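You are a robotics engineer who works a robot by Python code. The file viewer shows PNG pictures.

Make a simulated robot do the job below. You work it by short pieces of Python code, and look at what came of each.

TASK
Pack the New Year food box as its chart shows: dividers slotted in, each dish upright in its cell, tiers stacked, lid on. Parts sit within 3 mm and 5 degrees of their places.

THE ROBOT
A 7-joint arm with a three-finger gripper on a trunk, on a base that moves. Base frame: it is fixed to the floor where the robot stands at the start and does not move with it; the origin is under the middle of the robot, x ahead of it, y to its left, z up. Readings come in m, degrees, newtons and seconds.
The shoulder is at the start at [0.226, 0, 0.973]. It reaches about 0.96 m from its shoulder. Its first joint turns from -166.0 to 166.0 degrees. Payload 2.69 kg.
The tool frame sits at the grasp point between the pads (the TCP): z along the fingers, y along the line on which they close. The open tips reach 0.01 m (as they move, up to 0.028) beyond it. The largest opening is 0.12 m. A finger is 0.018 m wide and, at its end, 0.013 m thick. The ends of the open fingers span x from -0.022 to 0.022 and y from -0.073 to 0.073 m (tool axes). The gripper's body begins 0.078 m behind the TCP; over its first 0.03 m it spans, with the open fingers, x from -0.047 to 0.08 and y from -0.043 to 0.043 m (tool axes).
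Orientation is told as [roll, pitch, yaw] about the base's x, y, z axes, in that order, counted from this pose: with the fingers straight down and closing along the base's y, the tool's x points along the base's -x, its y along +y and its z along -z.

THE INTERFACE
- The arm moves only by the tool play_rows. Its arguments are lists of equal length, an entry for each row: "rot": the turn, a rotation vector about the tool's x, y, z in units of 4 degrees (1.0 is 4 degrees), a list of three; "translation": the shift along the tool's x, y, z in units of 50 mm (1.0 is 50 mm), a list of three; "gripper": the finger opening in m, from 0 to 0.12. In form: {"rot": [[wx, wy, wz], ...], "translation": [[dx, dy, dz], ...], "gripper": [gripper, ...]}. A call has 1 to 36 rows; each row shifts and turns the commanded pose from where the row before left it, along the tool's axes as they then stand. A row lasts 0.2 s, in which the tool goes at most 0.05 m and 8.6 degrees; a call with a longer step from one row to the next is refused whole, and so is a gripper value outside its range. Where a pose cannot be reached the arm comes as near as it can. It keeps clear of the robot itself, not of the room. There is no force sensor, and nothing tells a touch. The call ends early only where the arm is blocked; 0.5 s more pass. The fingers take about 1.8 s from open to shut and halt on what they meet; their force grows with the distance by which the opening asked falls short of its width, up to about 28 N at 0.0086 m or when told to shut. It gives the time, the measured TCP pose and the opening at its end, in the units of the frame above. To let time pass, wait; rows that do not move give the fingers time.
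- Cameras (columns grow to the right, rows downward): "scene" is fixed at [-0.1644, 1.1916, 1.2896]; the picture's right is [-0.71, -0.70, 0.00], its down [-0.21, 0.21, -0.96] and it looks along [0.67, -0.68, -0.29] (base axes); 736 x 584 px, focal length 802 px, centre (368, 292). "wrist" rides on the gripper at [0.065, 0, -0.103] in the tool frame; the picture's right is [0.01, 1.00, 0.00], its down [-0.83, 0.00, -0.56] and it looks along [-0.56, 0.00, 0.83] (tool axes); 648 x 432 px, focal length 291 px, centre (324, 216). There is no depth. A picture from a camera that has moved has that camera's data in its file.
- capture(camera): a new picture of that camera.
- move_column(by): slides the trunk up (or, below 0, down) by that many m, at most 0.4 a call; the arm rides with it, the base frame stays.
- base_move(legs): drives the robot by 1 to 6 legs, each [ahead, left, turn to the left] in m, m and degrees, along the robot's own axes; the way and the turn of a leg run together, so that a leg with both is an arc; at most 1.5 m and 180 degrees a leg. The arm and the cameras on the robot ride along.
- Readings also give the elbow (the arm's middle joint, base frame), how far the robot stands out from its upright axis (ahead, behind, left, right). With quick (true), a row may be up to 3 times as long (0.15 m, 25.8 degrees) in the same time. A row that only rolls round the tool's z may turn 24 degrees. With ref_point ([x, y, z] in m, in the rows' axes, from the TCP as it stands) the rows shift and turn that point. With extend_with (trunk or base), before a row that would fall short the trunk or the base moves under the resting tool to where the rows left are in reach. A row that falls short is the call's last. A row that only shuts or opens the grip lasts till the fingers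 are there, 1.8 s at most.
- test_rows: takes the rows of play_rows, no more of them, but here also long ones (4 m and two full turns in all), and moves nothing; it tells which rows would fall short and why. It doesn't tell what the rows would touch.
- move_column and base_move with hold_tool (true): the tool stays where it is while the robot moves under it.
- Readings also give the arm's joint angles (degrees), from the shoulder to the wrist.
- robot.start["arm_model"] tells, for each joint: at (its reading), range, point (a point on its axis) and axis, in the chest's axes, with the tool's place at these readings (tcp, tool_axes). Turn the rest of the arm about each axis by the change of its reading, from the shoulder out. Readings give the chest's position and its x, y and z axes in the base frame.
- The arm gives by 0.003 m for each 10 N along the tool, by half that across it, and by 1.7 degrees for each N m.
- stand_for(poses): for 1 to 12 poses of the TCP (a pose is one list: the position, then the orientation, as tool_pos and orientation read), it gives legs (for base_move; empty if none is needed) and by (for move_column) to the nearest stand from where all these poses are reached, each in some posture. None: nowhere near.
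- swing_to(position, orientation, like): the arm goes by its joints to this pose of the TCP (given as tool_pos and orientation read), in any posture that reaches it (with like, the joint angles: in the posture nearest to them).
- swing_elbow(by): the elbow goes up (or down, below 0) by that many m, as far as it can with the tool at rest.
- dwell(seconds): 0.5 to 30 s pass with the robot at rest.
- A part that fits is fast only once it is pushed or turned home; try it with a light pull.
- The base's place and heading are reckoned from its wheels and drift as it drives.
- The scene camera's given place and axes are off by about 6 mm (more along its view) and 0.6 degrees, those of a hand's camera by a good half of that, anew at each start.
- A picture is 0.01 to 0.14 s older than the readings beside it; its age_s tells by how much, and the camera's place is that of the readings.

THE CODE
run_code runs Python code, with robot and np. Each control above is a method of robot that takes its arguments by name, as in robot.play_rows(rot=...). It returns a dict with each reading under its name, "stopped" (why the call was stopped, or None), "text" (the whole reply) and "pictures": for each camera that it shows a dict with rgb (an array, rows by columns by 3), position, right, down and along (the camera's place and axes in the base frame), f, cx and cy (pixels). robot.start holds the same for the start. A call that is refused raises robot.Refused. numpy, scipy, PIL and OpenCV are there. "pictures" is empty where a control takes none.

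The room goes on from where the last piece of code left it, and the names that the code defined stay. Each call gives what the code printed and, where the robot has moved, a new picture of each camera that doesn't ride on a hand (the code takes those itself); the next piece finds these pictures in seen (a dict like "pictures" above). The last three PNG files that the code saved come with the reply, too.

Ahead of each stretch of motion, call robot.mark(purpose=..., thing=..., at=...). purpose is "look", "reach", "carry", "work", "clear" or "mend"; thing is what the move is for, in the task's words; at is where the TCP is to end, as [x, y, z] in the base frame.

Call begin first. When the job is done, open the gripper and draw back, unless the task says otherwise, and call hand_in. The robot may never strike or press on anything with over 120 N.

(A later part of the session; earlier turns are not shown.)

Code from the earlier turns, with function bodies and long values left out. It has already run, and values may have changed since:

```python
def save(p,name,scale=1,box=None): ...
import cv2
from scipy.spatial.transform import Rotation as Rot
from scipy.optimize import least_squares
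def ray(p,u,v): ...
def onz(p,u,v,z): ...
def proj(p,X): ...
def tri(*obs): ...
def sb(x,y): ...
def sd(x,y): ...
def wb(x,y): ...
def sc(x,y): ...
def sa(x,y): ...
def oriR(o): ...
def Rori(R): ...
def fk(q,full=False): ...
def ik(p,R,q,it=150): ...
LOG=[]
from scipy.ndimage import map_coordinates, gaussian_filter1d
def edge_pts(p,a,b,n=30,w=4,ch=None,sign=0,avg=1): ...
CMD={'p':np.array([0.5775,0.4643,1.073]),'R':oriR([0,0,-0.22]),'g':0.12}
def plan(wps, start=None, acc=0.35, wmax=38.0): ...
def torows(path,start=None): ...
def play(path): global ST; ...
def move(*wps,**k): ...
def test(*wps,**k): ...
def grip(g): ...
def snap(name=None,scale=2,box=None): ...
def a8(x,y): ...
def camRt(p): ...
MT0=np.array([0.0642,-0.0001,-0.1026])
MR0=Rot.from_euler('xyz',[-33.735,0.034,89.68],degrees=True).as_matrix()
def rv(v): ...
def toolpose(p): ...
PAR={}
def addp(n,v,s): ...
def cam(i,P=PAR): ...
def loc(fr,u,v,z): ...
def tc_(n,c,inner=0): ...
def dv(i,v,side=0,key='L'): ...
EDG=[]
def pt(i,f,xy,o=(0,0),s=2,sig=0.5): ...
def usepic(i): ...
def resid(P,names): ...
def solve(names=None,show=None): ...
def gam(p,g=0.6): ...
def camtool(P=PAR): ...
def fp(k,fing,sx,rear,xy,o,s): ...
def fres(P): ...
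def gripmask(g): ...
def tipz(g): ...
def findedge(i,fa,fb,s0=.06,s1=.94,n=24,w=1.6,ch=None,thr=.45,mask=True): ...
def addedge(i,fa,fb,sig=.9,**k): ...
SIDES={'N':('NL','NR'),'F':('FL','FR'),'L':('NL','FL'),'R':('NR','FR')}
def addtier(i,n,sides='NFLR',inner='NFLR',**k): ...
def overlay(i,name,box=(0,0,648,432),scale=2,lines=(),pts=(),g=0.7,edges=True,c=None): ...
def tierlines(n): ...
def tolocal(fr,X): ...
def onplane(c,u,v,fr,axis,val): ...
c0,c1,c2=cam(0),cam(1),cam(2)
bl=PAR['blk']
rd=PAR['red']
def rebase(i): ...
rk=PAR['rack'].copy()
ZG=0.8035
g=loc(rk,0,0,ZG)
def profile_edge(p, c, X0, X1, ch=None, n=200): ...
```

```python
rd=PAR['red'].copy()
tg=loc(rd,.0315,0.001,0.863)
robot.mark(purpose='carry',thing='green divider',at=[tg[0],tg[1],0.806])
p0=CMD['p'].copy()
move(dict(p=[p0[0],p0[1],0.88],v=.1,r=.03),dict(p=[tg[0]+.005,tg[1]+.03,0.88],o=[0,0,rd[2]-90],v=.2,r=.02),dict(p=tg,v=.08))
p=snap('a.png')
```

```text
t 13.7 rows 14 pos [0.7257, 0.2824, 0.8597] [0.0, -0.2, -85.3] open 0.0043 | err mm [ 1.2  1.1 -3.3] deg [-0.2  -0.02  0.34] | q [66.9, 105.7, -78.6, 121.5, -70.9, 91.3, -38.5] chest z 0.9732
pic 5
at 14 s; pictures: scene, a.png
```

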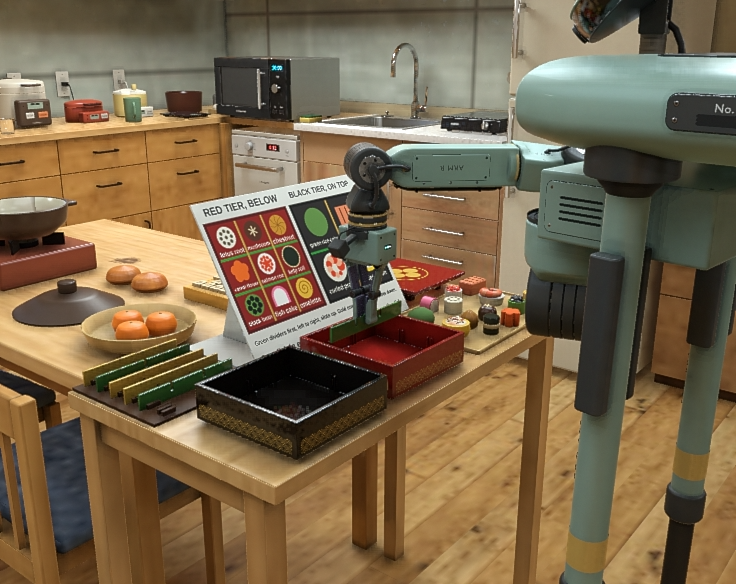

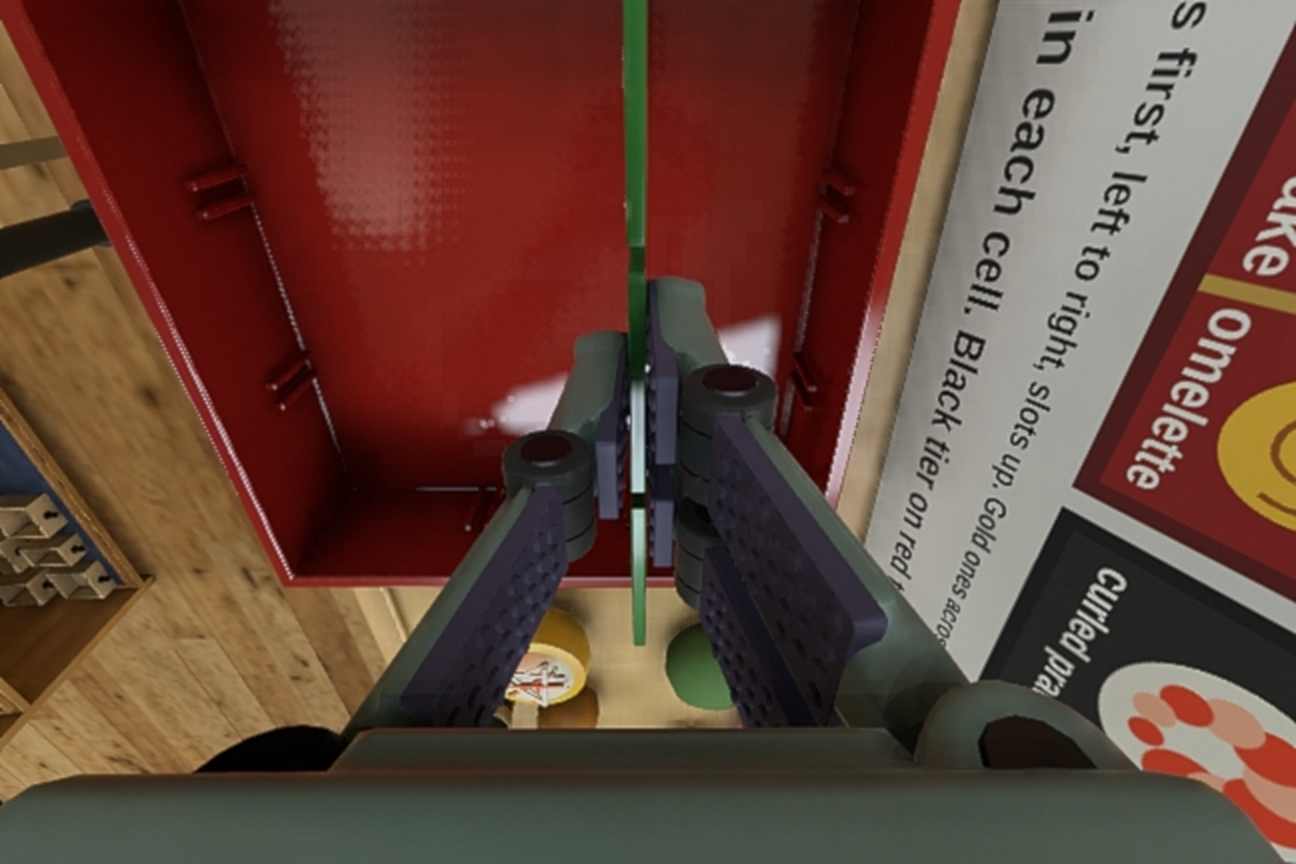

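```python
p=LOG[5];Rc,tc=camRt(p);print('from cam',tc-(Rc@MR0.T)@MT0,Rori(Rc@MR0.T),'tool',p['tp'],p['to'])
usepic(5)
pt(5,tc_('red','NR'),(284,587),sig=.7);pt(5,tc_('red','NR',1),(294,577),sig=.7)
solve(['c5','red'])
addtier(5,'red','NFR','NFR',w=2,n=40,sig=1.1)
solve(show=['mt','mr','red','blk','rack','L','slot','zd','ztop','W','wall','c5'])
print(cam(5)['t'],Rori(cam(5)['R']))
def guides(n):
    out=[]
    for m in ([-.0315,.0315] if n=='red' else [0]):
        for e in(-.003,.003,-.005,.005):
            for s in(-1,1):
                out.append((loc(PAR[n],s*.0893,m+e,.7685),loc(PAR[n],s*.0893,m+e,.7945)));out.append((loc(PAR[n],m+e,s*.0893,.7685),loc(PAR[n],m+e,s*.0893,.7945)))
    return out
overlay(5,'a.png',lines=tierlines('red')+guides('red'))
overlay(5,'b.png',box=(80,70,170,215),scale=7,lines=[],pts=[loc(PAR['red'],-.0893,m+e,.7945) for m in(-.0315,.0315) for e in(-.004,.004)])
save(gam(LOG[5],.8),'c.png',6,(280,110,360,335))
```

```text
from cam [0.725  0.282  0.8607] [  0.0302  -0.0994 -85.3841] tool [0.7257 0.2824 0.8597] [  0.   -0.2 -85.3]
rms 0.45
c5 [-0.0003  0.      0.0002 -0.012   0.0214 -0.0188] +- [0.0003 0.0004 0.0003 0.0777 0.0784 0.0763]
red [0.6932 0.2779 4.3792] +- [0.0001 0.0001 0.068 ]
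Traceback (most recent call last):
  File "code19", line 6, in <module>
    addtier(5,'red','NFR','NFR',w=2,n=40,sig=1.1)
    ~~~~~~~^^^^^^^^^^^^^^^^^^^^^^^^^^^^^^^^^^^^^^
TypeError: addtier() got multiple values for argument 'n'
at 14 s; pictures: none, as the robot has not moved
```

```python
def addtier(i,nm,sides='NFLR',inner='NFLR',**k):
    for s,(a,b) in SIDES.items():
        if s in sides: addedge(i,tc_(nm,a),tc_(nm,b),**k)
        if s in inner: addedge(i,tc_(nm,a,1),tc_(nm,b,1),**k)
addtier(5,'red','NFR','NFR',w=2,n=40,sig=1.1)
solve(show=['mt','mr','red','blk','rack','L','slot','zd','ztop','W','wall','c5'])
print(cam(5)['t'],Rori(cam(5)['R']))
def guides(n):
    out=[]
    for m in ([-.0315,.0315] if n=='red' else [0]):
        for e in(-.003,.003,-.005,.005):
            for s in(-1,1):
                out.append((loc(PAR[n],s*.0893,m+e,.7685),loc(PAR[n],s*.0893,m+e,.7945)));out.append((loc(PAR[n],m+e,s*.0893,.7685),loc(PAR[n],m+e,s*.0893,.7945)))
    return out
overlay(5,'a.png',lines=tierlines('red')+guides('red'))
overlay(5,'b.png',box=(80,70,170,215),scale=7,lines=[],pts=[loc(PAR['red'],-.0893,m+e,.7945) for m in(-.0315,.0315) for e in(-.004,.004)])
save(gam(LOG[5],.8),'c.png',6,(280,110,360,335))
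```

```text
rms 0.45
mt [ 0.0016  0.0018 -0.0003] +- [0.0002 0.0002 0.0006]
mr [0.2666 0.0621 0.2632] +- [0.0624 0.0728 0.0555]
red [0.6933 0.2778 4.4252] +- [0.0004 0.0004 0.0926]
blk [0.6585 0.5051 6.3311] +- [0.0003 0.0003 0.0837]
W [0.0975] +- [0.0001]
wall [0.0053] +- [0.0001]
ztop [0.8171] +- [0.0006]
rack [0.7993 0.5634 6.2587] +- [0.0005 0.0006 0.097 ]
L [0.0911] +- [0.0002]
zd [0.79] +- [0.0007]
slot [0.0314] +- [0.0002]
c5 [-0.0001 -0.      0.0002  0.0229  0.0174 -0.0385] +- [0.0003 0.0003 0.0003 0.0701 0.075  0.0706]
[0.7253 0.2822 0.8604] [ -0.0004  -0.1254 -85.3805]
at 14 s; pictures: a.png, b.png, c.png
```

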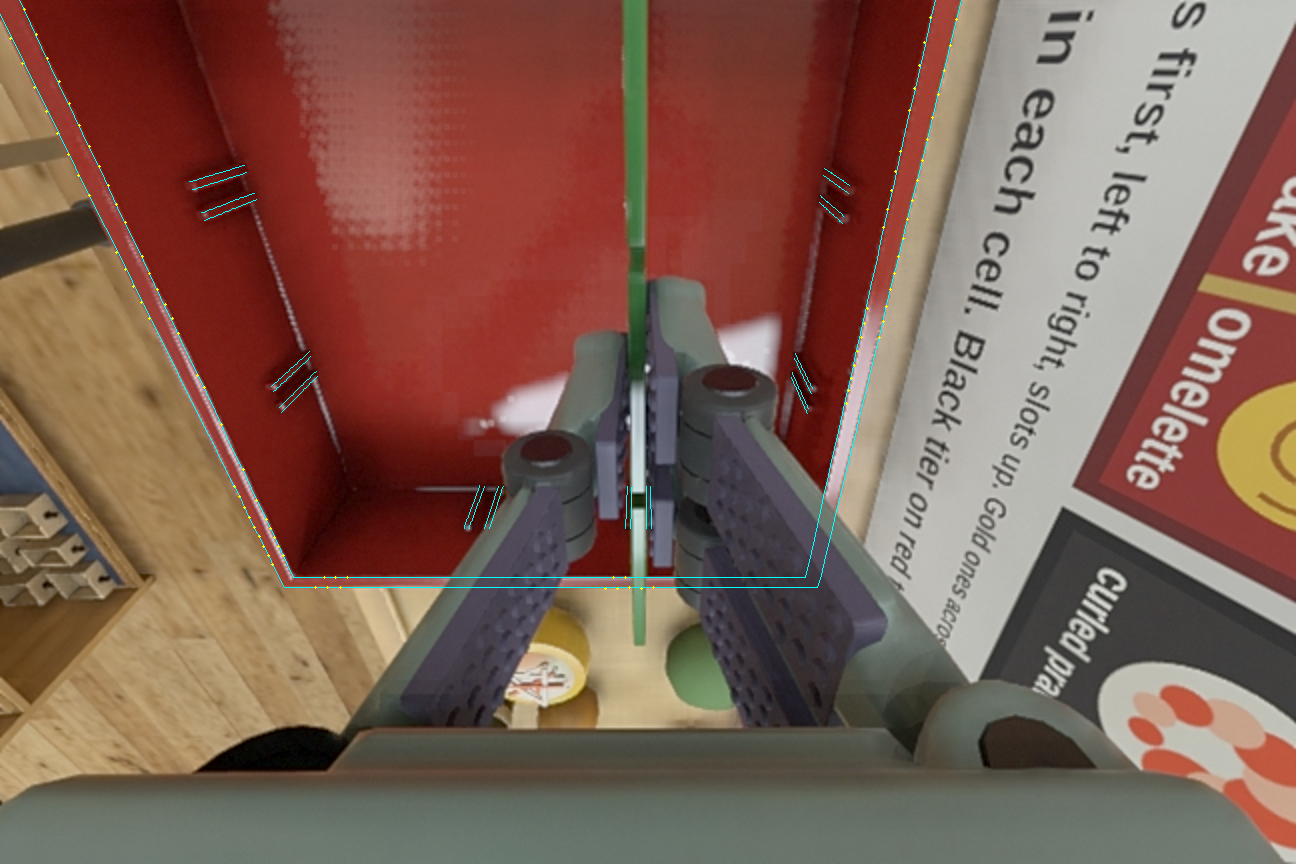

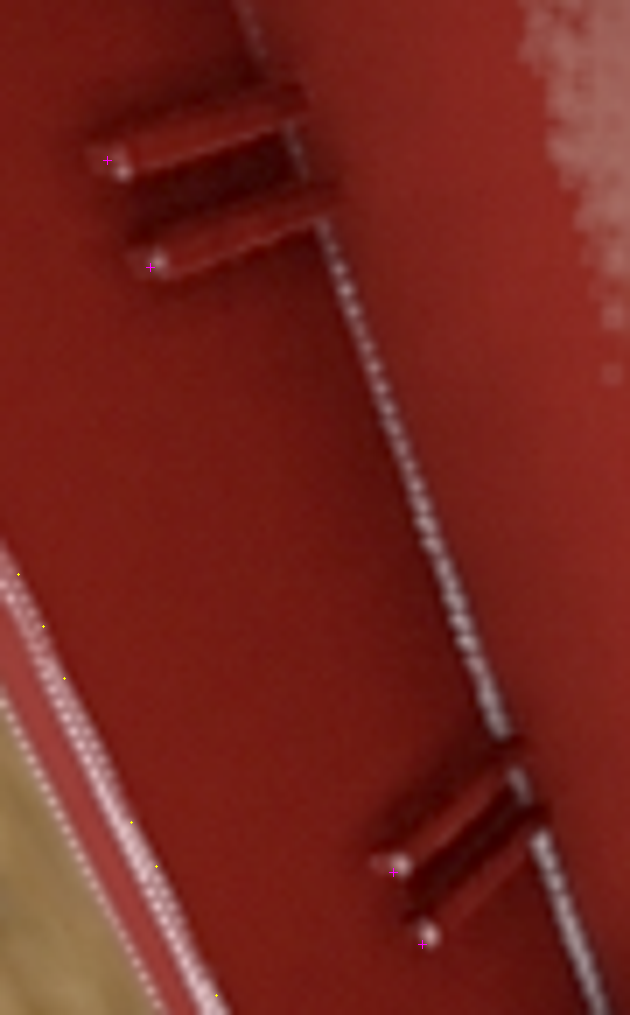

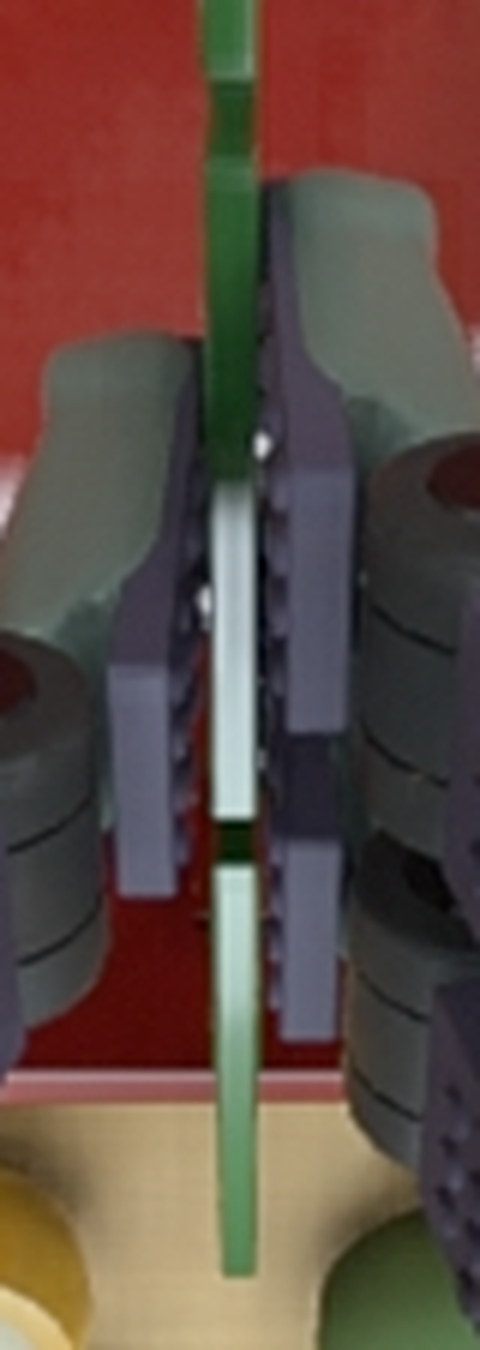

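```python
def hX(h,s,side=0,dz=0): return np.array([h[0]+s,h[1]+s*np.radians(h[3])+side*.002,h[2]+s*np.radians(h[4])+dz])
def held(i,x0,z0,slots=(),verbose=True):
    p=LOG[i];c=camtool();im=np.asarray(p['rgb']).astype(float);h0=np.array([x0,0,z0,0,0.])
    obs=[]
    for s in list(np.linspace(.06,.037,8))+list(np.linspace(-.042,-.084,10)):
        u=proj(c,hX(h0,s));wd=(proj(c,hX(h0,s,1))-u)[0];xs=np.arange(u[0]-wd-4,u[0]+wd+4,.1)
        if u[1]<3: continue
        pr=sum(np.stack([map_coordinates(im[...,j],[np.full_like(xs,u[1]-.5+k),xs-.5],order=1) for j in range(3)],1) for k in(-1,0,1))/3
        m=np.linalg.norm(gaussian_filter1d(pr,5,axis=0,order=1,mode='nearest'),axis=1);best=None
        for w in range(int(20*wd)-8,int(20*wd)+9):
            sm=np.sqrt(m[:-w]*m[w:]);j=np.argmax(sm)
            if best is None or sm[j]>best[0]: best=(sm[j],(xs[j]+xs[j+w])/2,w/10)
        obs.append((u[1],best[1],best[2]/2/wd))
    obs=np.array(obs);ends=[]
    for s in [-PAR['L'][0]]+[m+e for m in slots for e in(-.003,.003)]:
        f,U,g=profile_edge(p,c,hX(h0,s-.0028),hX(h0,s+.0028));m=np.linalg.norm(g,axis=1);j=np.argmax(m[10:-10])+10;ends.append((s,U[j,1]))
    def r(h):
        A,B=proj(c,hX(h,.06)),proj(c,hX(h,-.09))
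        return np.r_[(A[0]+(B[0]-A[0])*(obs[:,0]-A[1])/(B[1]-A[1])-obs[:,1])/.3,[(proj(c,hX(h,s))[1]-v)/(.4 if k==0 else .7) for k,(s,v) in enumerate(ends)],(h-h0)/[.0006,.002,.0003,2,.2]]
    s=least_squares(r,h0,loss='soft_l1',x_scale=[.001,.001,.001,1,1])
    if verbose: print('held x,y,z mm',(s.x[:3]*1000).round(2),'yaw,pitch',s.x[3:].round(2),'res',s.fun.round(1))
    return s.x
def report(i,h,nm,axis,m):
    c=cam(i);o=[]
    for s in(PAR['L'][0],-PAR['L'][0]):
        o.append(tolocal(PAR[nm],c['t']+c['R']@hX(h,s,0,.024)))
    o=np.array(o);print('bottom corners in tier mm',(o*1000).round(2).tolist())
    ctr=o.mean(0);d=o[0]-o[1]
    off=ctr[:2]-([m,0] if axis=='v' else [0,m]);ang=(np.degrees(np.arctan2(d[1],d[0]))+45)%90-45
    print('offset u,v mm',(off*1000).round(2),'yaw',round(ang,2),'z bottom',ctr[2].round(4),'tilt mm',round(d[2]*1000,2))
    a=loc([0,0,PAR[nm][2]],off[0],off[1],ctr[2]);return a,ang
c3=cam(3);X=c3['R'].T@(dv(0,0)(PAR)-c3['t']);print(X)
H=held(4,X[0],X[2],(-.0314,.0314));H=held(5,X[0],X[2],(-.0314,.0314))
off,ang=report(5,H,'red','v',.0314)
```

```text
[-0.0011  0.0006  0.0135]
held x,y,z mm [-1.17 -0.23 13.46] yaw,pitch [0.23 0.01] res [-0.5  0.2  0.6  1.1 -0.4 -0.7 -0.1  0.4 -0.4 -0.7 -0.5 -0.2 -0.3 -0.4 -0.4  1.2  0.8  1.7 -0.   0.3 -0.5  1.7 -1.1 -0.1 -0.1 -0.   0.1  0.1]
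held x,y,z mm [-1.17 -0.05 13.47] yaw,pitch [0.07 0.01] res [ 0.2  0.1 -0.4 -0.8 -0.8  0.4  1.4  0.7 -0.3 -0.5 -0.9  0.4 -2.   0.3  0.5  0.5  0.4 -0.1 -0.   0.4 -0.5  1.9 -1.3 -0.1 -0.  -0.   0.   0. ]
bottom corners in tier mm [[31.96, 91.76, 822.74], [32.35, -90.49, 823.16]]
offset u,v mm [0.75 0.63] yaw 0.12 z bottom 0.8229 tilt mm -0.42
at 14 s; pictures: none, as the robot has not moved
```

```python
def shift(off,ang,zb,v=.05):
    R=rv([0,0,-ang])@CMD['R'];p=CMD['p']-[off[0],off[1],0];dz=zb-off[2]
    return move(dict(p=p+[0,0,min(-0.0,max(dz*.3,-.002))],R=R,v=v,r=.002),dict(p=p+[0,0,dz],v=v))
def look(nm,axis,m,X,slots,sides='NFR',full=False,name='a.png'):
    snap();i=len(LOG)-1;usepic(i)
    for k in range(2):
        EDG[:]=[e for e in EDG if e[0]!=i];addtier(i,nm,sides,sides,w=3.5 if k==0 else 1.6,n=40,sig=1.1);solve(['c%d'%i],show=['c%d'%i] if k else [])
    if full: solve(show=['mt','mr',nm,'c%d'%i])
    H=held(i,X[0],X[2],slots);overlay(i,name,lines=tierlines(nm)+guides(nm))
    return report(i,H,nm,axis,m)
shift(off,ang,0.7995)
off,ang=look('red','v',.0314,X,(-.0314,.0314))
```

```text
t 14.8 rows 4 pos [0.7246, 0.2817, 0.8392] [0.0, -0.3, -85.4] open 0.0043 | err mm [ 0.8  1.1 -0.4] deg [-0.3  -0.02  0.36] | q [67.0, 104.3, -81.3, 122.9, -73.5, 89.6, -37.9] chest z 0.9731
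pic 6
rms 0.46
rms 0.44
c6 [-0.0001  0.0001 -0.0005  0.059  -0.0089 -0.0095] +- [0.0001 0.0003 0.0001 0.0742 0.0733 0.0675]
held x,y,z mm [-1.17 -0.07 13.46] yaw,pitch [0.11 0.01] res [-0.7 -0.6 -0.6 -0.7  0.4  2.4  1.1  0.6  0.   0.1 -0.6  0.  -0.   0.6  0.9 -1.  -0.8  0.1 -0.   0.4 -0.5  1.9 -1.3 -0.1 -0.  -0.   0.1  0.1]
bottom corners in tier mm [[30.96, 91.2, 799.94], [31.15, -91.05, 800.66]]
offset u,v mm [-0.34  0.08] yaw 0.06 z bottom 0.8003 tilt mm -0.72
at 15 s; pictures: scene, a.png
```

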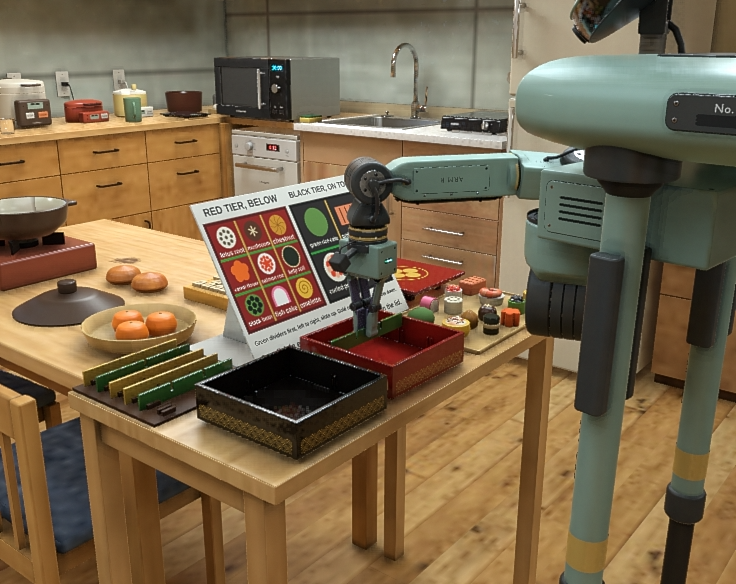

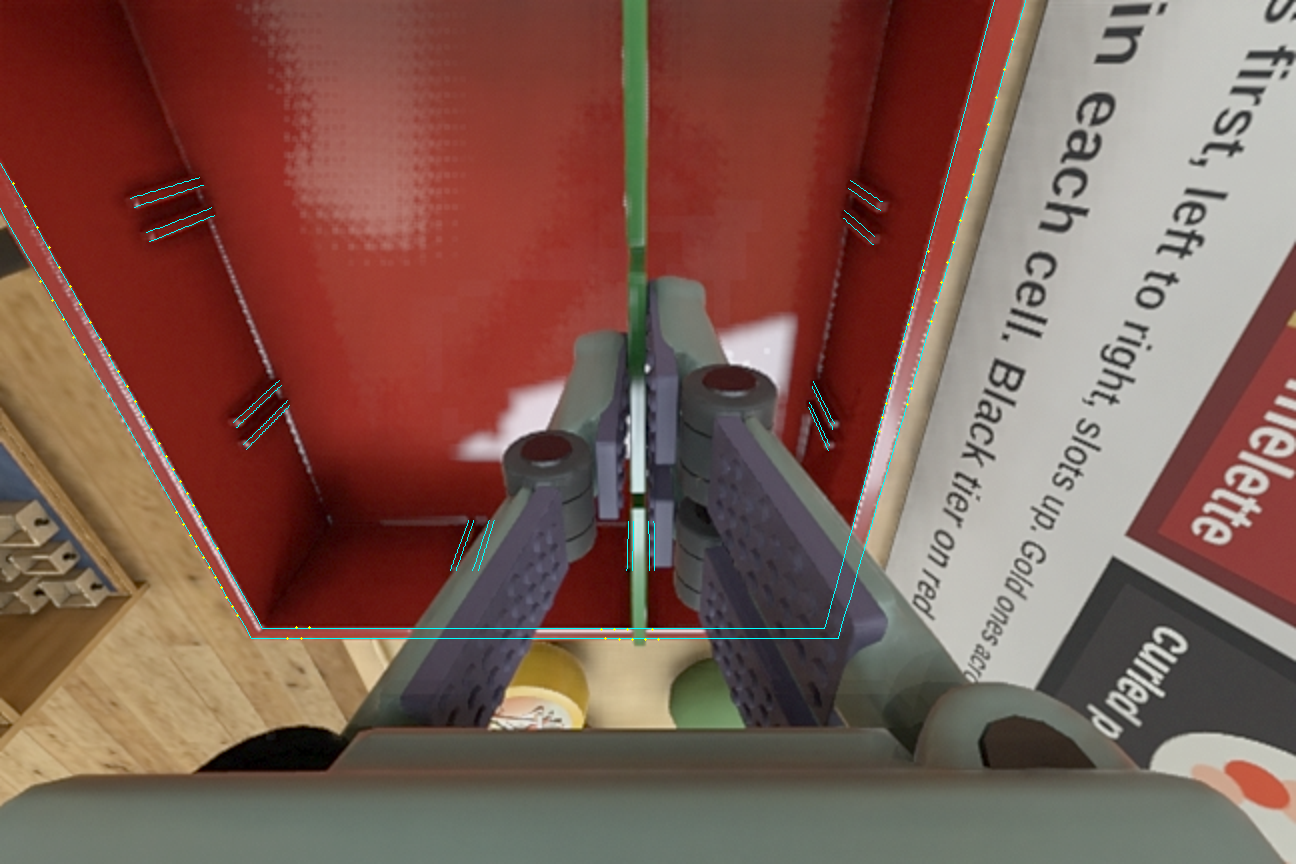

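```python
shift(off*[.8,.8,1],ang*.5,0.7685,v=.035)
off,ang=look('red','v',.0314,X,(-.0314,.0314))
save(gam(LOG[-1],.7),'b.png',8,(280,250,360,365))
```

```text
t 16.3 rows 6 pos [0.7246, 0.2826, 0.807] [0.0, -0.2, -85.4] open 0.0043 | err mm [ 0.5  2.  -0.7] deg [-0.2  -0.02  0.39] | q [66.7, 102.3, -85.1, 124.0, -77.2, 87.2, -37.3] chest z 0.9732
pic 7
rms 0.46
rms 0.47
c7 [-0.0001 -0.     -0.0006  0.054  -0.019  -0.0136] +- [0.0001 0.0004 0.0001 0.0847 0.0783 0.0753]
held x,y,z mm [-1.37 -0.08 13.49] yaw,pitch [ 0.06 -0.01] res [-0.2 -0.6 -0.5  0.   1.5 -0.1  0.2  0.3  0.2  0.3 -0.  -0.1  0.1  0.2  0.4 -0.2 -0.3 -0.8 -0.1  1.  -0.1 -0.2 -0.3 -0.4 -0.   0.1  0.  -0. ]
bottom corners in tier mm [[31.66, 91.7, 768.97], [31.88, -90.55, 769.36]]
offset u,v mm [0.37 0.57] yaw 0.07 z bottom 0.7692 tilt mm -0.39
at 16 s; pictures: scene, a.png, b.png
```

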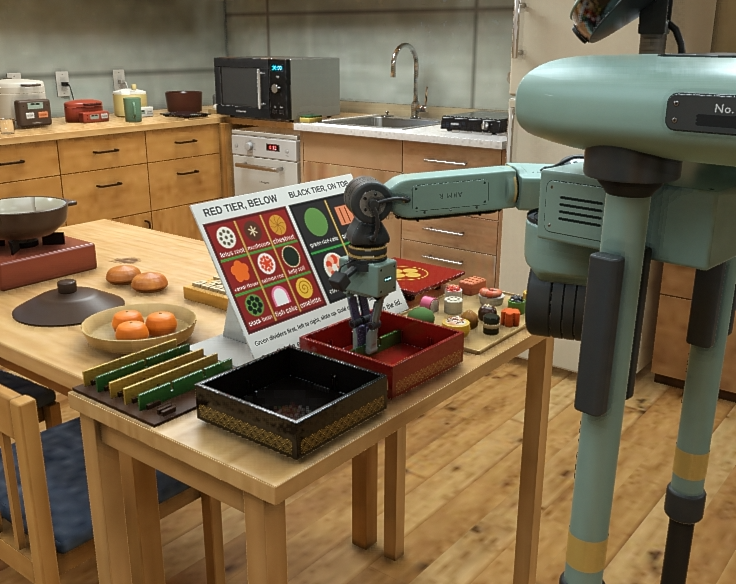

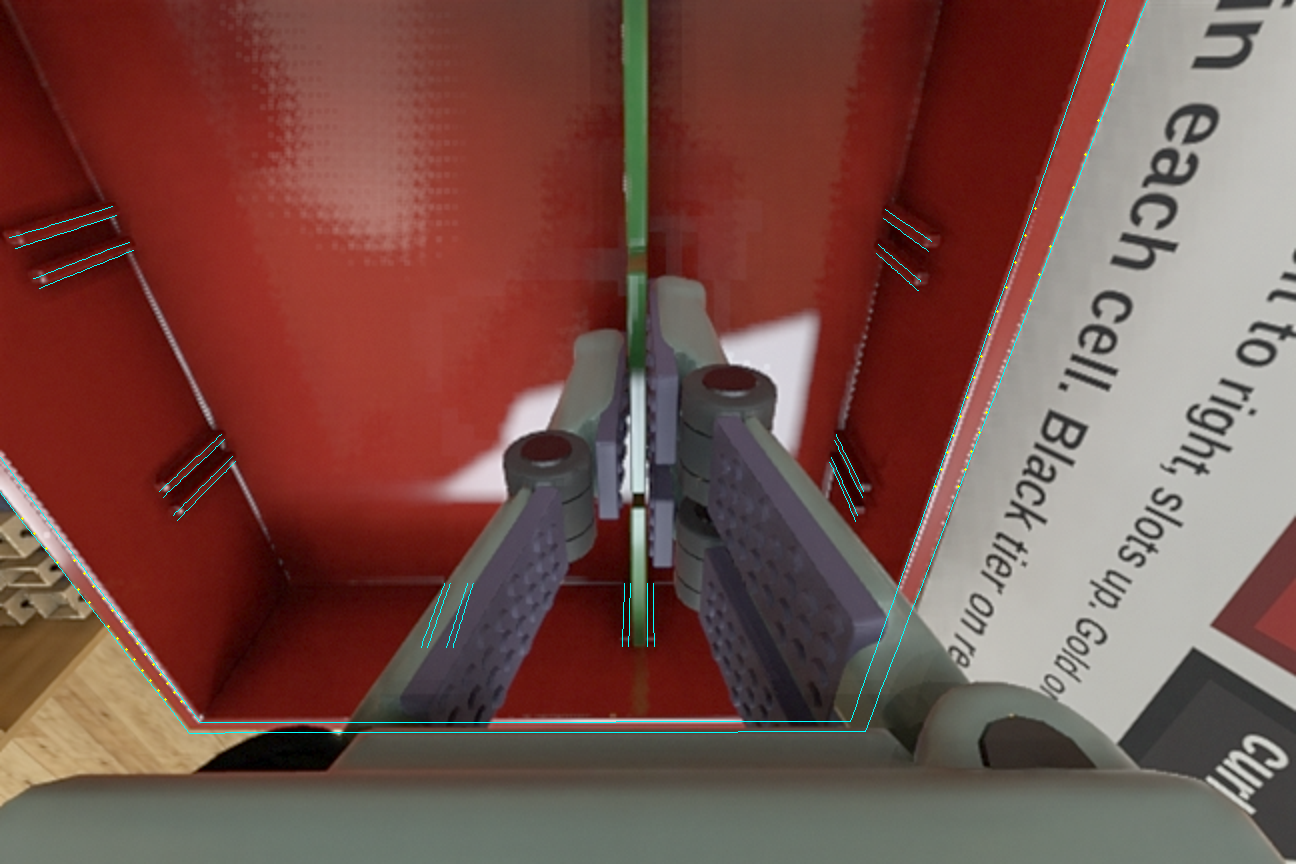

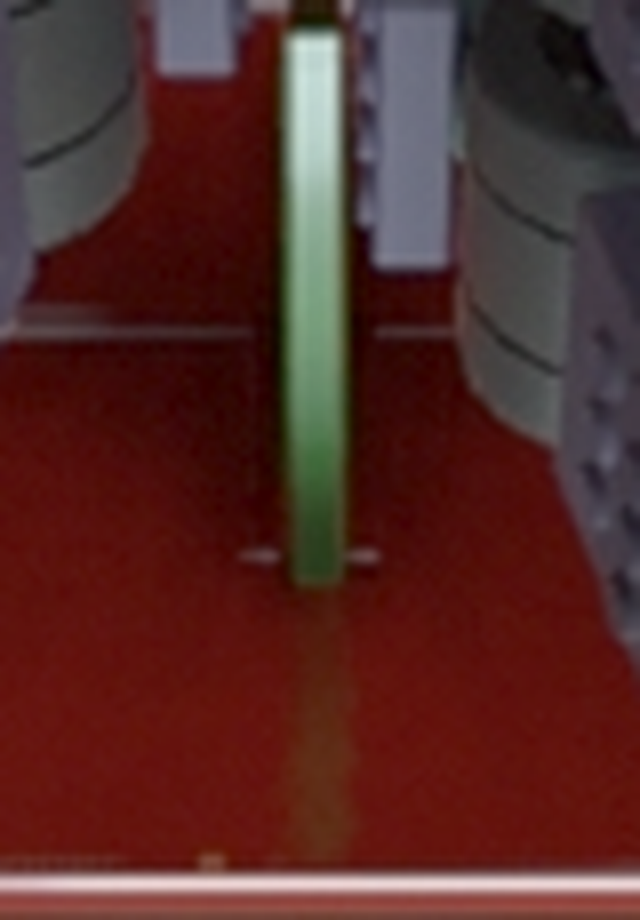

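```python
CMD['p']=CMD['p']+[.0002,.0013,-.0003];CMD['R']=rv([0,0,.28])@CMD['R']
def fetch(d,name,v0=0.,zup=0.868):
    p0=CMD['p'].copy()
    robot.mark(purpose='clear',thing='divider',at=[p0[0],p0[1],zup])
    grip(0.018)
    rk=PAR['rack'];g=dv(d,0)(PAR);g=loc([g[0],g[1],rk[2]],0,v0,0.8035)
    robot.mark(purpose='reach',thing=name,at=g.tolist())
    move(dict(p=[p0[0],p0[1],zup],v=.12,r=.025),dict(p=[g[0],g[1],zup],o=[0,0,rk[2]-90],v=.22,r=.025),dict(p=g+[0,0,.025],v=.1,r=.005),dict(p=g,v=.06))
    snap();i=len(LOG)-1;usepic(i)
    for k in range(2):
        EDG[:]=[e for e in EDG if e[0]!=i]
        for dd in range(d,6):
            for sd_ in(-1,1): addedge(i,dv(dd,-1,sd_),dv(dd,1,sd_),w=2.5 if k==0 else 1.5,sig=1.3,n=40)
        solve(['c%d'%i],show=['c%d'%i] if k else [])
    c=cam(i);X=c['R'].T@(dv(d,0)(PAR)-c['t']);print('divider in tool mm',X*1000)
    overlay(i,'a.png',pts=[dv(dd,-1)(PAR) for dd in range(d,6)],lines=tierlines('blk'))
    return X
X=fetch(1,'green divider')
```

```text
t 16.9 rows 1 pos [0.7259, 0.2807, 0.8063] [0.0, 0.0, -85.3] open 0.0183 | err mm [ 1.6 -1.2 -1.1] deg [0.   0.   0.21] | q [66.7, 102.1, -85.2, 124.0, -77.3, 87.1, -37.3] chest z 0.9731
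t 20.2 rows 15 pos [0.8346, 0.5661, 0.8047] [-0.1, 0.2, -83.7] open 0.0183 | err mm [ 0.5 -1.   1.2] deg [0.19 0.12 0.04] | q [16.4, 103.3, -94.4, 87.2, -76.3, 86.3, -26.6] chest z 0.9731
pic 8
rms 0.45
rms 0.45
c8 [-0.0002 -0.     -0.0004  0.0187  0.0455 -0.0346] +- [0.0001 0.0004 0.0002 0.0681 0.0723 0.0553]
divider in tool mm [ 0.7844 -0.389  13.5621]
at 20 s; pictures: scene, a.png
```

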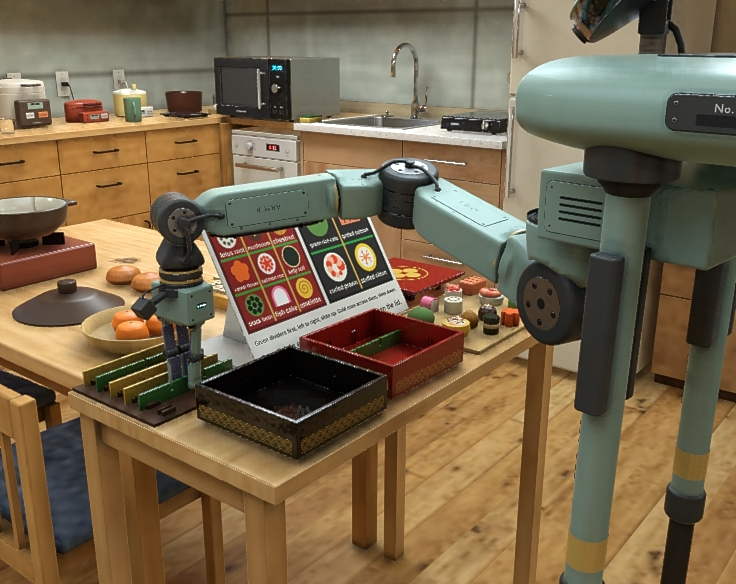

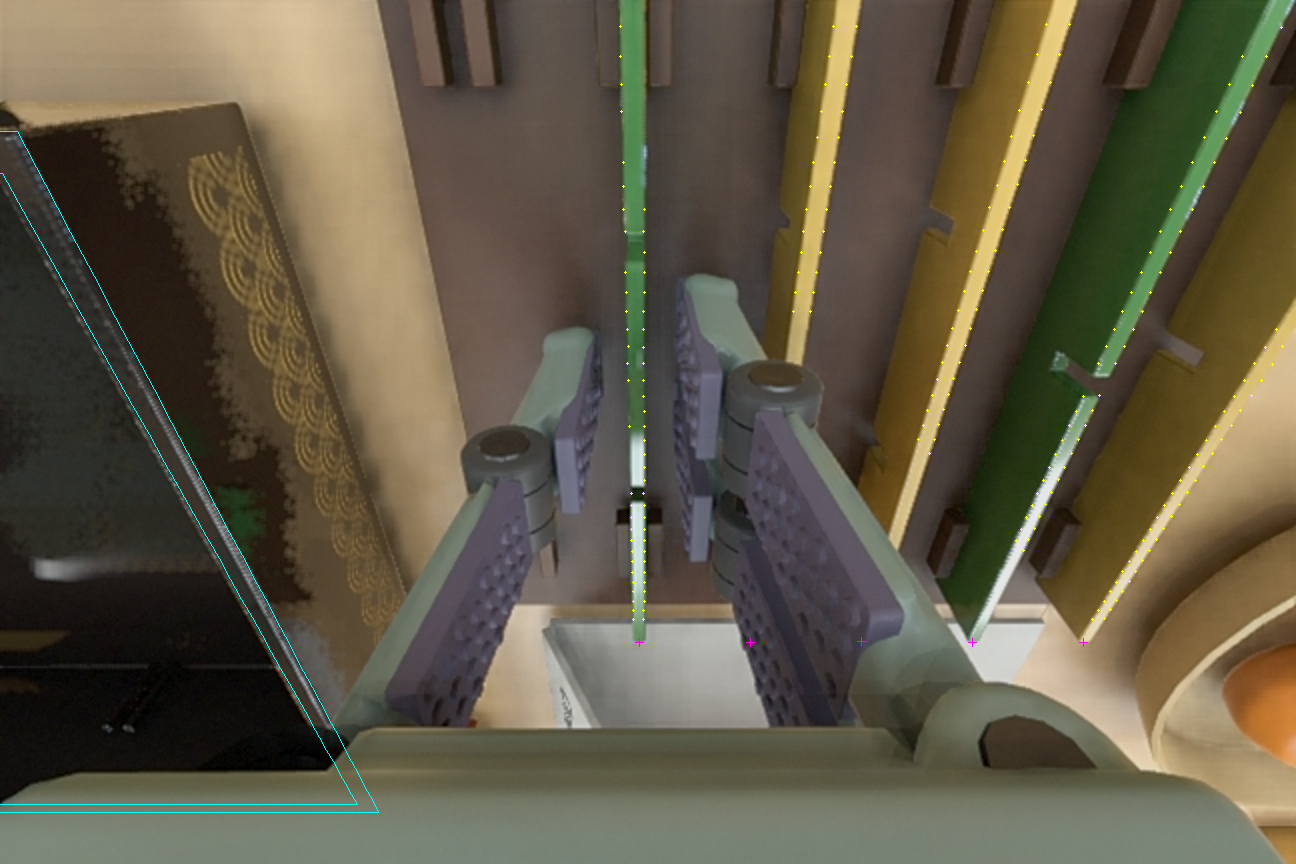

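```python
def carry_div(X,nm,axis,m,name,yawoff,zup=0.878):
    fr=PAR[nm];R=oriR([0,0,fr[2]+yawoff]);c=loc(fr,m,0,0) if axis=='v' else loc(fr,0,m,0)
    tg=c-R@np.array([X[0],0,0]);tg[2]=0.8235+X[2]+.024
    grip(0.0)
    robot.mark(purpose='carry',thing=name,at=[tg[0],tg[1],0.806])
    p0=CMD['p'].copy()
    move(dict(p=[p0[0],p0[1],zup],v=.1,r=.03),dict(p=[tg[0],tg[1],zup+.004],R=R,v=.2,r=.015),dict(p=tg,v=.06))
carry_div(X,'red','v',-.0314,'green divider',-90)
off,ang=look('red','v',-.0314,X,(-.0314,.0314))
```

```text
t 21.2 rows 1 pos [0.8346, 0.5659, 0.8049] [0.0, 0.0, -83.8] open 0.004 | err mm [ 0.5 -1.2  1.4] deg [ 0.    0.   -0.06] | q [16.4, 103.4, -94.5, 87.3, -76.4, 86.3, -26.4] chest z 0.9731
t 24.6 rows 15 pos [0.6626, 0.275, 0.8604] [-0.1, -0.1, -85.8] open 0.004 | err mm [ 0.5  0.4 -0.7] deg [-0.11  0.09 -0.23] | q [74.9, 103.8, -73.6, 132.6, -68.8, 92.4, -34.3] chest z 0.9732
pic 9
rms 0.45
rms 0.45
c9 [-0.0002 -0.     -0.0003  0.0332  0.0104 -0.0093] +- [0.0001 0.0004 0.0001 0.073  0.0754 0.063 ]
held x,y,z mm [ 0.61 -0.01 13.51] yaw,pitch [0.05 0.13] res [-0.5 -0.8 -0.4 -0.2  0.1  2.1  0.6  0.6  0.5  0.1  0.  -0.  -1.7 -0.9 -0.6  1.2  0.9 -0.3 -1.5  1.9  0.7 -0.1 -0.4 -0.3 -0.  -0.2  0.   0.7]
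bottom corners in tier mm [[-31.46, 90.89, 822.6], [-32.48, -91.36, 823.32]]
offset u,v mm [-0.57 -0.24] yaw -0.32 z bottom 0.823 tilt mm -0.72
at 25 s; pictures: scene, a.png
```

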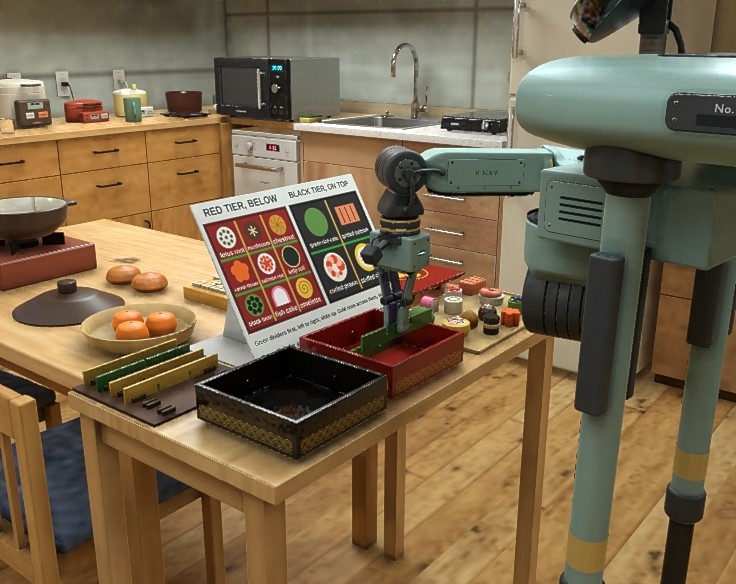

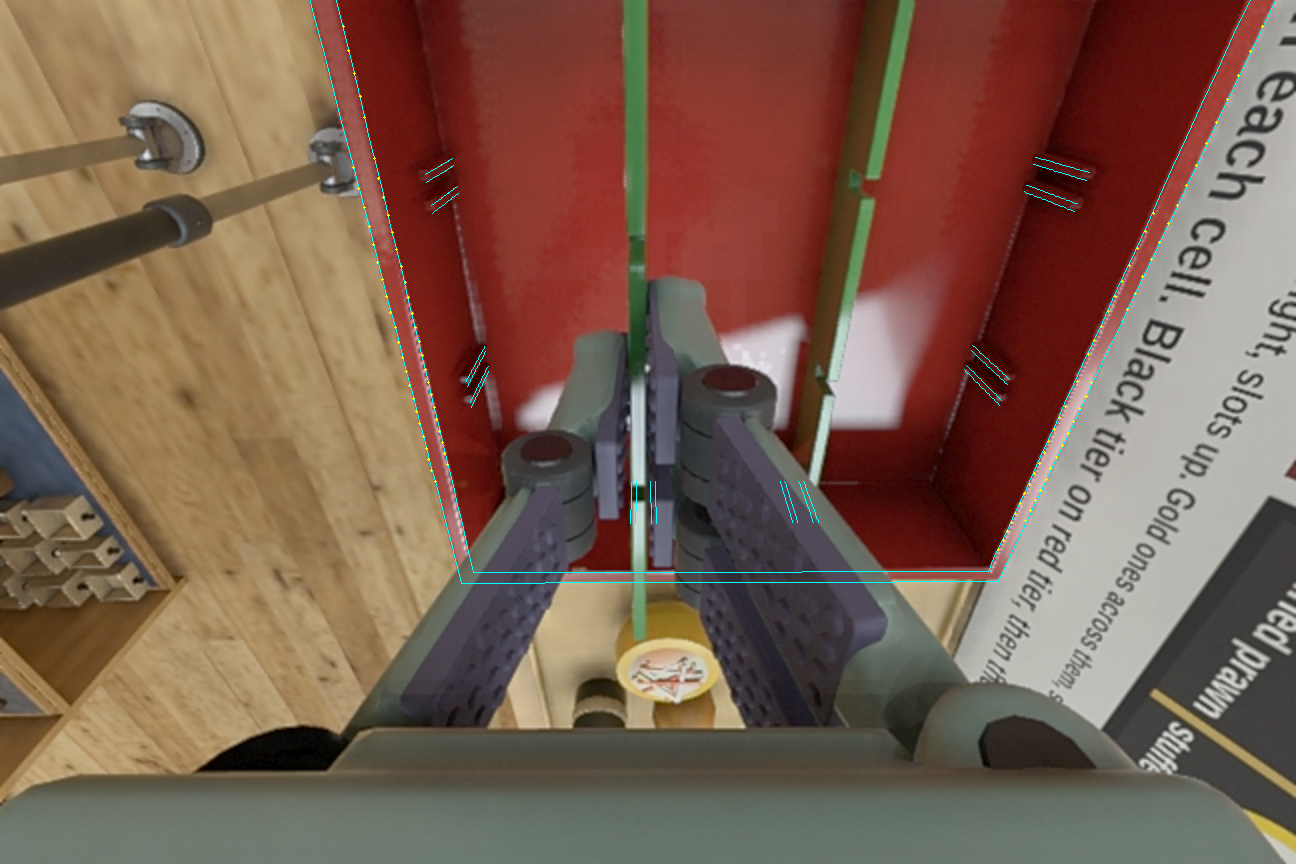

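```python
MASK_CLOSED=np.zeros((432,648),np.uint8)
for poly in [[(575,335),(628,328),(628,522),(596,522),(590,552),(566,570),(490,730),(340,735),(500,492),(503,450),(550,425)],[(646,276),(704,278),(728,362),(778,380),(778,440),(888,610),(930,650),(975,680),(1040,690),(1110,765),(1296,800),(1296,864),(0,864),(0,795),(70,770),(195,770),(260,728),(340,724),(742,724),(700,612),(676,592),(674,570),(646,570)]]:
    cv2.fillPoly(MASK_CLOSED,[(np.array(poly)/2).astype(np.int32)],1)
MASK_CLOSED[:326,309:326]=1
MASK_CLOSED=cv2.dilate(MASK_CLOSED,np.ones((7,7),np.uint8))
def refit(i,nm,sides='NFR',inner=None,full=False):
    usepic(i)
    if LOG[i]['open']<.008: LOG[i]['mask']=MASK_CLOSED
    for k in range(2):
        EDG[:]=[e for e in EDG if e[0]!=i];addtier(i,nm,sides,sides if inner is None else inner,w=3.5 if k==0 else 1.6,n=40,sig=1.1);solve(['c%d'%i],show=['c%d'%i] if k else [])
def edgeres(i):
    for e in EDG:
        if e[0]!=i: continue
        _,fa,fb,E,s=e;c=cam(i);n=np.cross(fa(PAR)-c['position'],fb(PAR)-c['position']);l=np.array([n@c['right'],n@c['down'],n@c['along']])
        r=((E[:,0]-324)*l[0]+(E[:,1]-216)*l[1]+291.1*l[2])/np.hypot(l[0],l[1]);print(len(E),r.mean().round(2),end=' | ')
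    print()
for i in (5,6,7,9): refit(i,'red');edgeres(i)
solve(show=['mt','mr','red','W','wall','ztop','c5','c6','c7','c9'])
for i in (5,6,7,9): edgeres(i)
report(7,held(7,-.0011,.0135,(-.0314,.0314),0),'red','v',.0314)
off,ang=report(9,held(9,X[0],X[2],(-.0314,.0314),0),'red','v',-.0314)
overlay(9,'a.png',box=(380,210,520,305),scale=8,lines=tierlines('red'))
```

```text
rms 0.45
rms 0.45
c5 [-0.0001 -0.      0.0002  0.0075  0.0077 -0.0171] +- [0.0001 0.0003 0.0001 0.0603 0.0721 0.0539]
21 0.31 | 35 -0.2 | 25 0.38 | 26 -0.36 | 10 0.12 | 10 -0.11 | 
rms 0.51
rms 0.48
c6 [ 0.0004 -0.0007 -0.0014 -0.0453 -0.0072 -0.0385] +- [0.0001 0.0003 0.0001 0.0778 0.0744 0.0691]
14 -1.36 | 23 0.89 | 19 0.39 | 20 -0.6 | 7 -0.17 | 16 -0.16 | 
rms 0.48
rms 0.47
c7 [-0.0002 -0.     -0.0006  0.0931 -0.0116 -0.0767] +- [0.0001 0.0004 0.0001 0.0974 0.0778 0.0869]
16 -0.91 | 14 1.27 | 11 0.98 | 21 -0.66 | 
rms 0.47
rms 0.47
c9 [-0.0002 -0.0008 -0.0003  0.004  -0.0285 -0.021 ] +- [0.0001 0.0003 0.0001 0.067  0.0746 0.058 ]
28 0.2 | 31 -0.06 | 29 0.44 | 29 -0.6 | 10 -0.02 | 8 -0.52 | 
rms 0.46
mt [ 0.0015  0.0017 -0.0002] +- [0.0002 0.0002 0.0005]
mr [0.2684 0.0684 0.2891] +- [0.0502 0.0644 0.0495]
red [0.6934 0.2784 4.4257] +- [0.0003 0.0003 0.0722]
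W [0.0973] +- [0.0001]
wall [0.005] +- [0.0001]
ztop [0.8176] +- [0.0006]
c5 [-0.0001  0.0003  0.0007  0.0332  0.0184 -0.0219] +- [0.0002 0.0003 0.0002 0.0678 0.0749 0.0623]
c6 [ 0.0004 -0.0003 -0.0009 -0.033  -0.0024 -0.0169] +- [0.0002 0.0003 0.0003 0.0741 0.0745 0.0675]
c7 [-0.0001 -0.     -0.0002  0.0493  0.0006 -0.0453] +- [0.0002 0.0004 0.0002 0.0807 0.0769 0.0771]
c9 [-0.0002 -0.0003  0.      0.0095 -0.0434  0.0171] +- [0.0002 0.0003 0.0002 0.0675 0.0788 0.0631]
21 0.55 | 35 -0.4 | 25 0.19 | 26 -0.05 | 10 0.35 | 10 -0.13 | 
14 -1.12 | 23 0.73 | 19 0.16 | 20 -0.27 | 7 0.07 | 16 -0.16 | 
16 -0.77 | 14 0.98 | 11 0.59 | 21 -0.4 | 
28 0.41 | 31 -0.31 | 29 0.28 | 29 -0.33 | 10 0.17 | 8 -0.58 | 
bottom corners in tier mm [[31.67, 90.96, 769.36], [31.7, -91.04, 769.77]]
offset u,v mm [ 0.28 -0.04] yaw 0.01 z bottom 0.7696 tilt mm -0.42
bottom corners in tier mm [[-31.49, 89.8, 822.87], [-32.53, -92.2, 823.66]]
offset u,v mm [-0.61 -1.2 ] yaw -0.33 z bottom 0.8233 tilt mm -0.79
at 25 s; pictures: a.png
```

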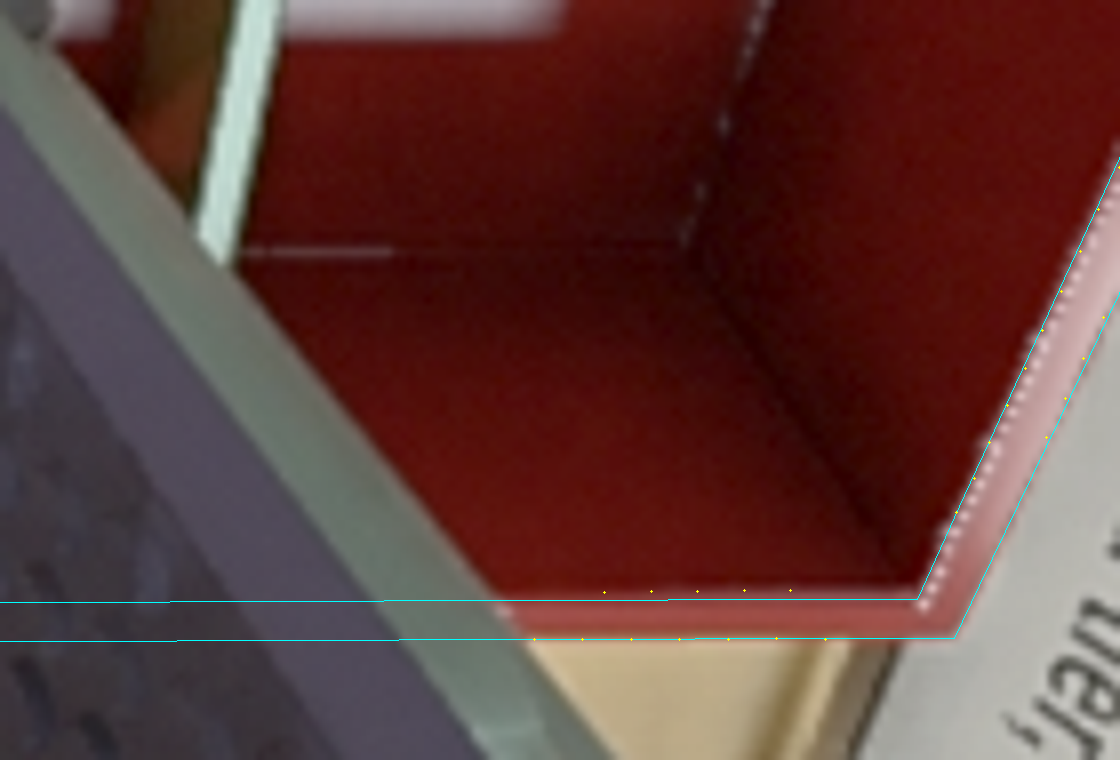

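```python
def slotpos(i,nm,axis,m,slots,z=.7925):
    c=cam(i);out=[]
    for s in slots:
        o=[]
        for e in(-.003,.003):
            f0=lambda t:(loc(PAR[nm],m,t,z) if axis=='v' else loc(PAR[nm],t,m,z))
            f,U,g=profile_edge(LOG[i],c,f0(s+e-.0028),f0(s+e+.0028));mm=g[:,1]*np.sign(e);j=np.argmax(mm[10:-10])+10;o.append(s+e-.0028+.0056*f[j])
        out.append(o)
    return np.array(out)*1000
print(slotpos(9,'red','v',.0316,(-.0314,.0314)))
overlay(9,'a.png',box=(385,70,460,215),scale=7,pts=[loc(PAR['red'],.0314+a,s+e,.7925) for s in(-.0314,.0314) for e in(-.003,.003) for a in(-.002,.002)])
```

```text
[[-34.7799 -30.7779]
 [ 28.2452  33.6261]]
at 25 s; pictures: a.png
```

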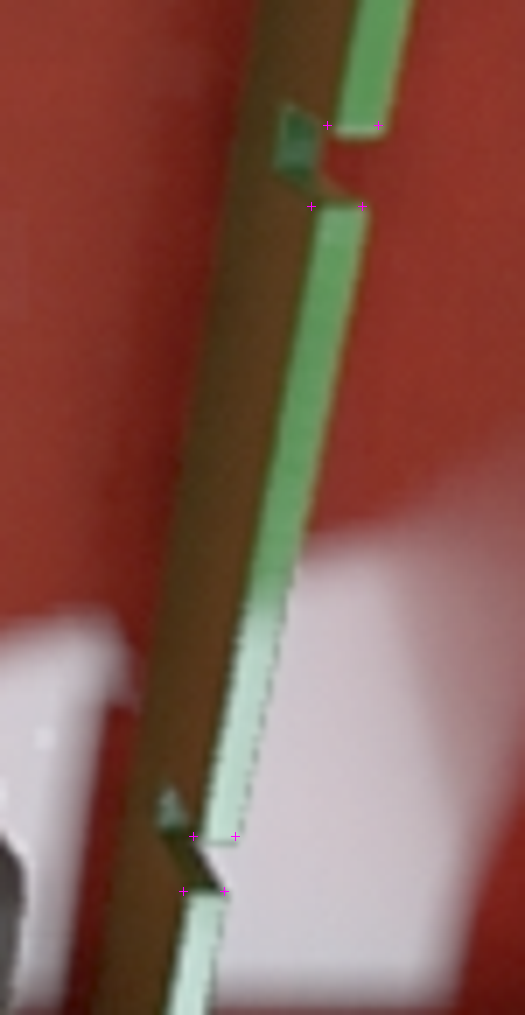

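```python
def look(nm,axis,m,X,slots,sides='NFR',inner=None,name='a.png'):
    snap();i=len(LOG)-1;refit(i,nm,sides,inner);edgeres(i)
    H=held(i,X[0],X[2],slots);overlay(i,name,lines=tierlines(nm)+guides(nm))
    return report(i,H,nm,axis,m)
off[1]+=.0004
shift(off,ang,0.7990)
off,ang=look('red','v',-.0314,X,(-.0314,.0314))
print(slotpos(len(LOG)-1,'red','v',.0316,(-.0314,.0314)))
```

```text
t 25.7 rows 4 pos [0.6636, 0.2748, 0.8361] [-0.2, -0.1, -85.3] open 0.004 | err mm [ 1.  -0.6 -0.7] deg [-0.12  0.19 -0.05] | q [74.5, 102.3, -77.3, 133.8, -72.3, 90.6, -34.2] chest z 0.9731
pic 10
rms 0.46
rms 0.46
c10 [-0.0005 -0.0001  0.0005  0.0792 -0.0277 -0.0172] +- [0.0001 0.0003 0.0001 0.0746 0.0735 0.0587]
34 0.51 | 26 -0.75 | 29 -0.44 | 18 0.77 | 14 0.51 | 13 -0.61 | 
held x,y,z mm [ 0.62 -0.02 13.62] yaw,pitch [ 0.07 -0.01] res [-0.3 -0.4 -0.8 -0.3  0.   2.2  0.3  0.5  0.7 -0.   0.2  0.2  0.1 -0.2 -0.3 -0.3 -0.3 -0.2 -0.3  1.6  0.5 -0.3 -0.4 -0.3 -0.   0.2  0.  -0. ]
bottom corners in tier mm [[-30.7, 90.61, 798.27], [-30.19, -91.39, 798.45]]
offset u,v mm [ 0.96 -0.39] yaw 0.16 z bottom 0.7984 tilt mm -0.18
[[-35.1739 -30.7779]
 [ 28.1889  33.3166]]
at 26 s; pictures: scene, a.png
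```

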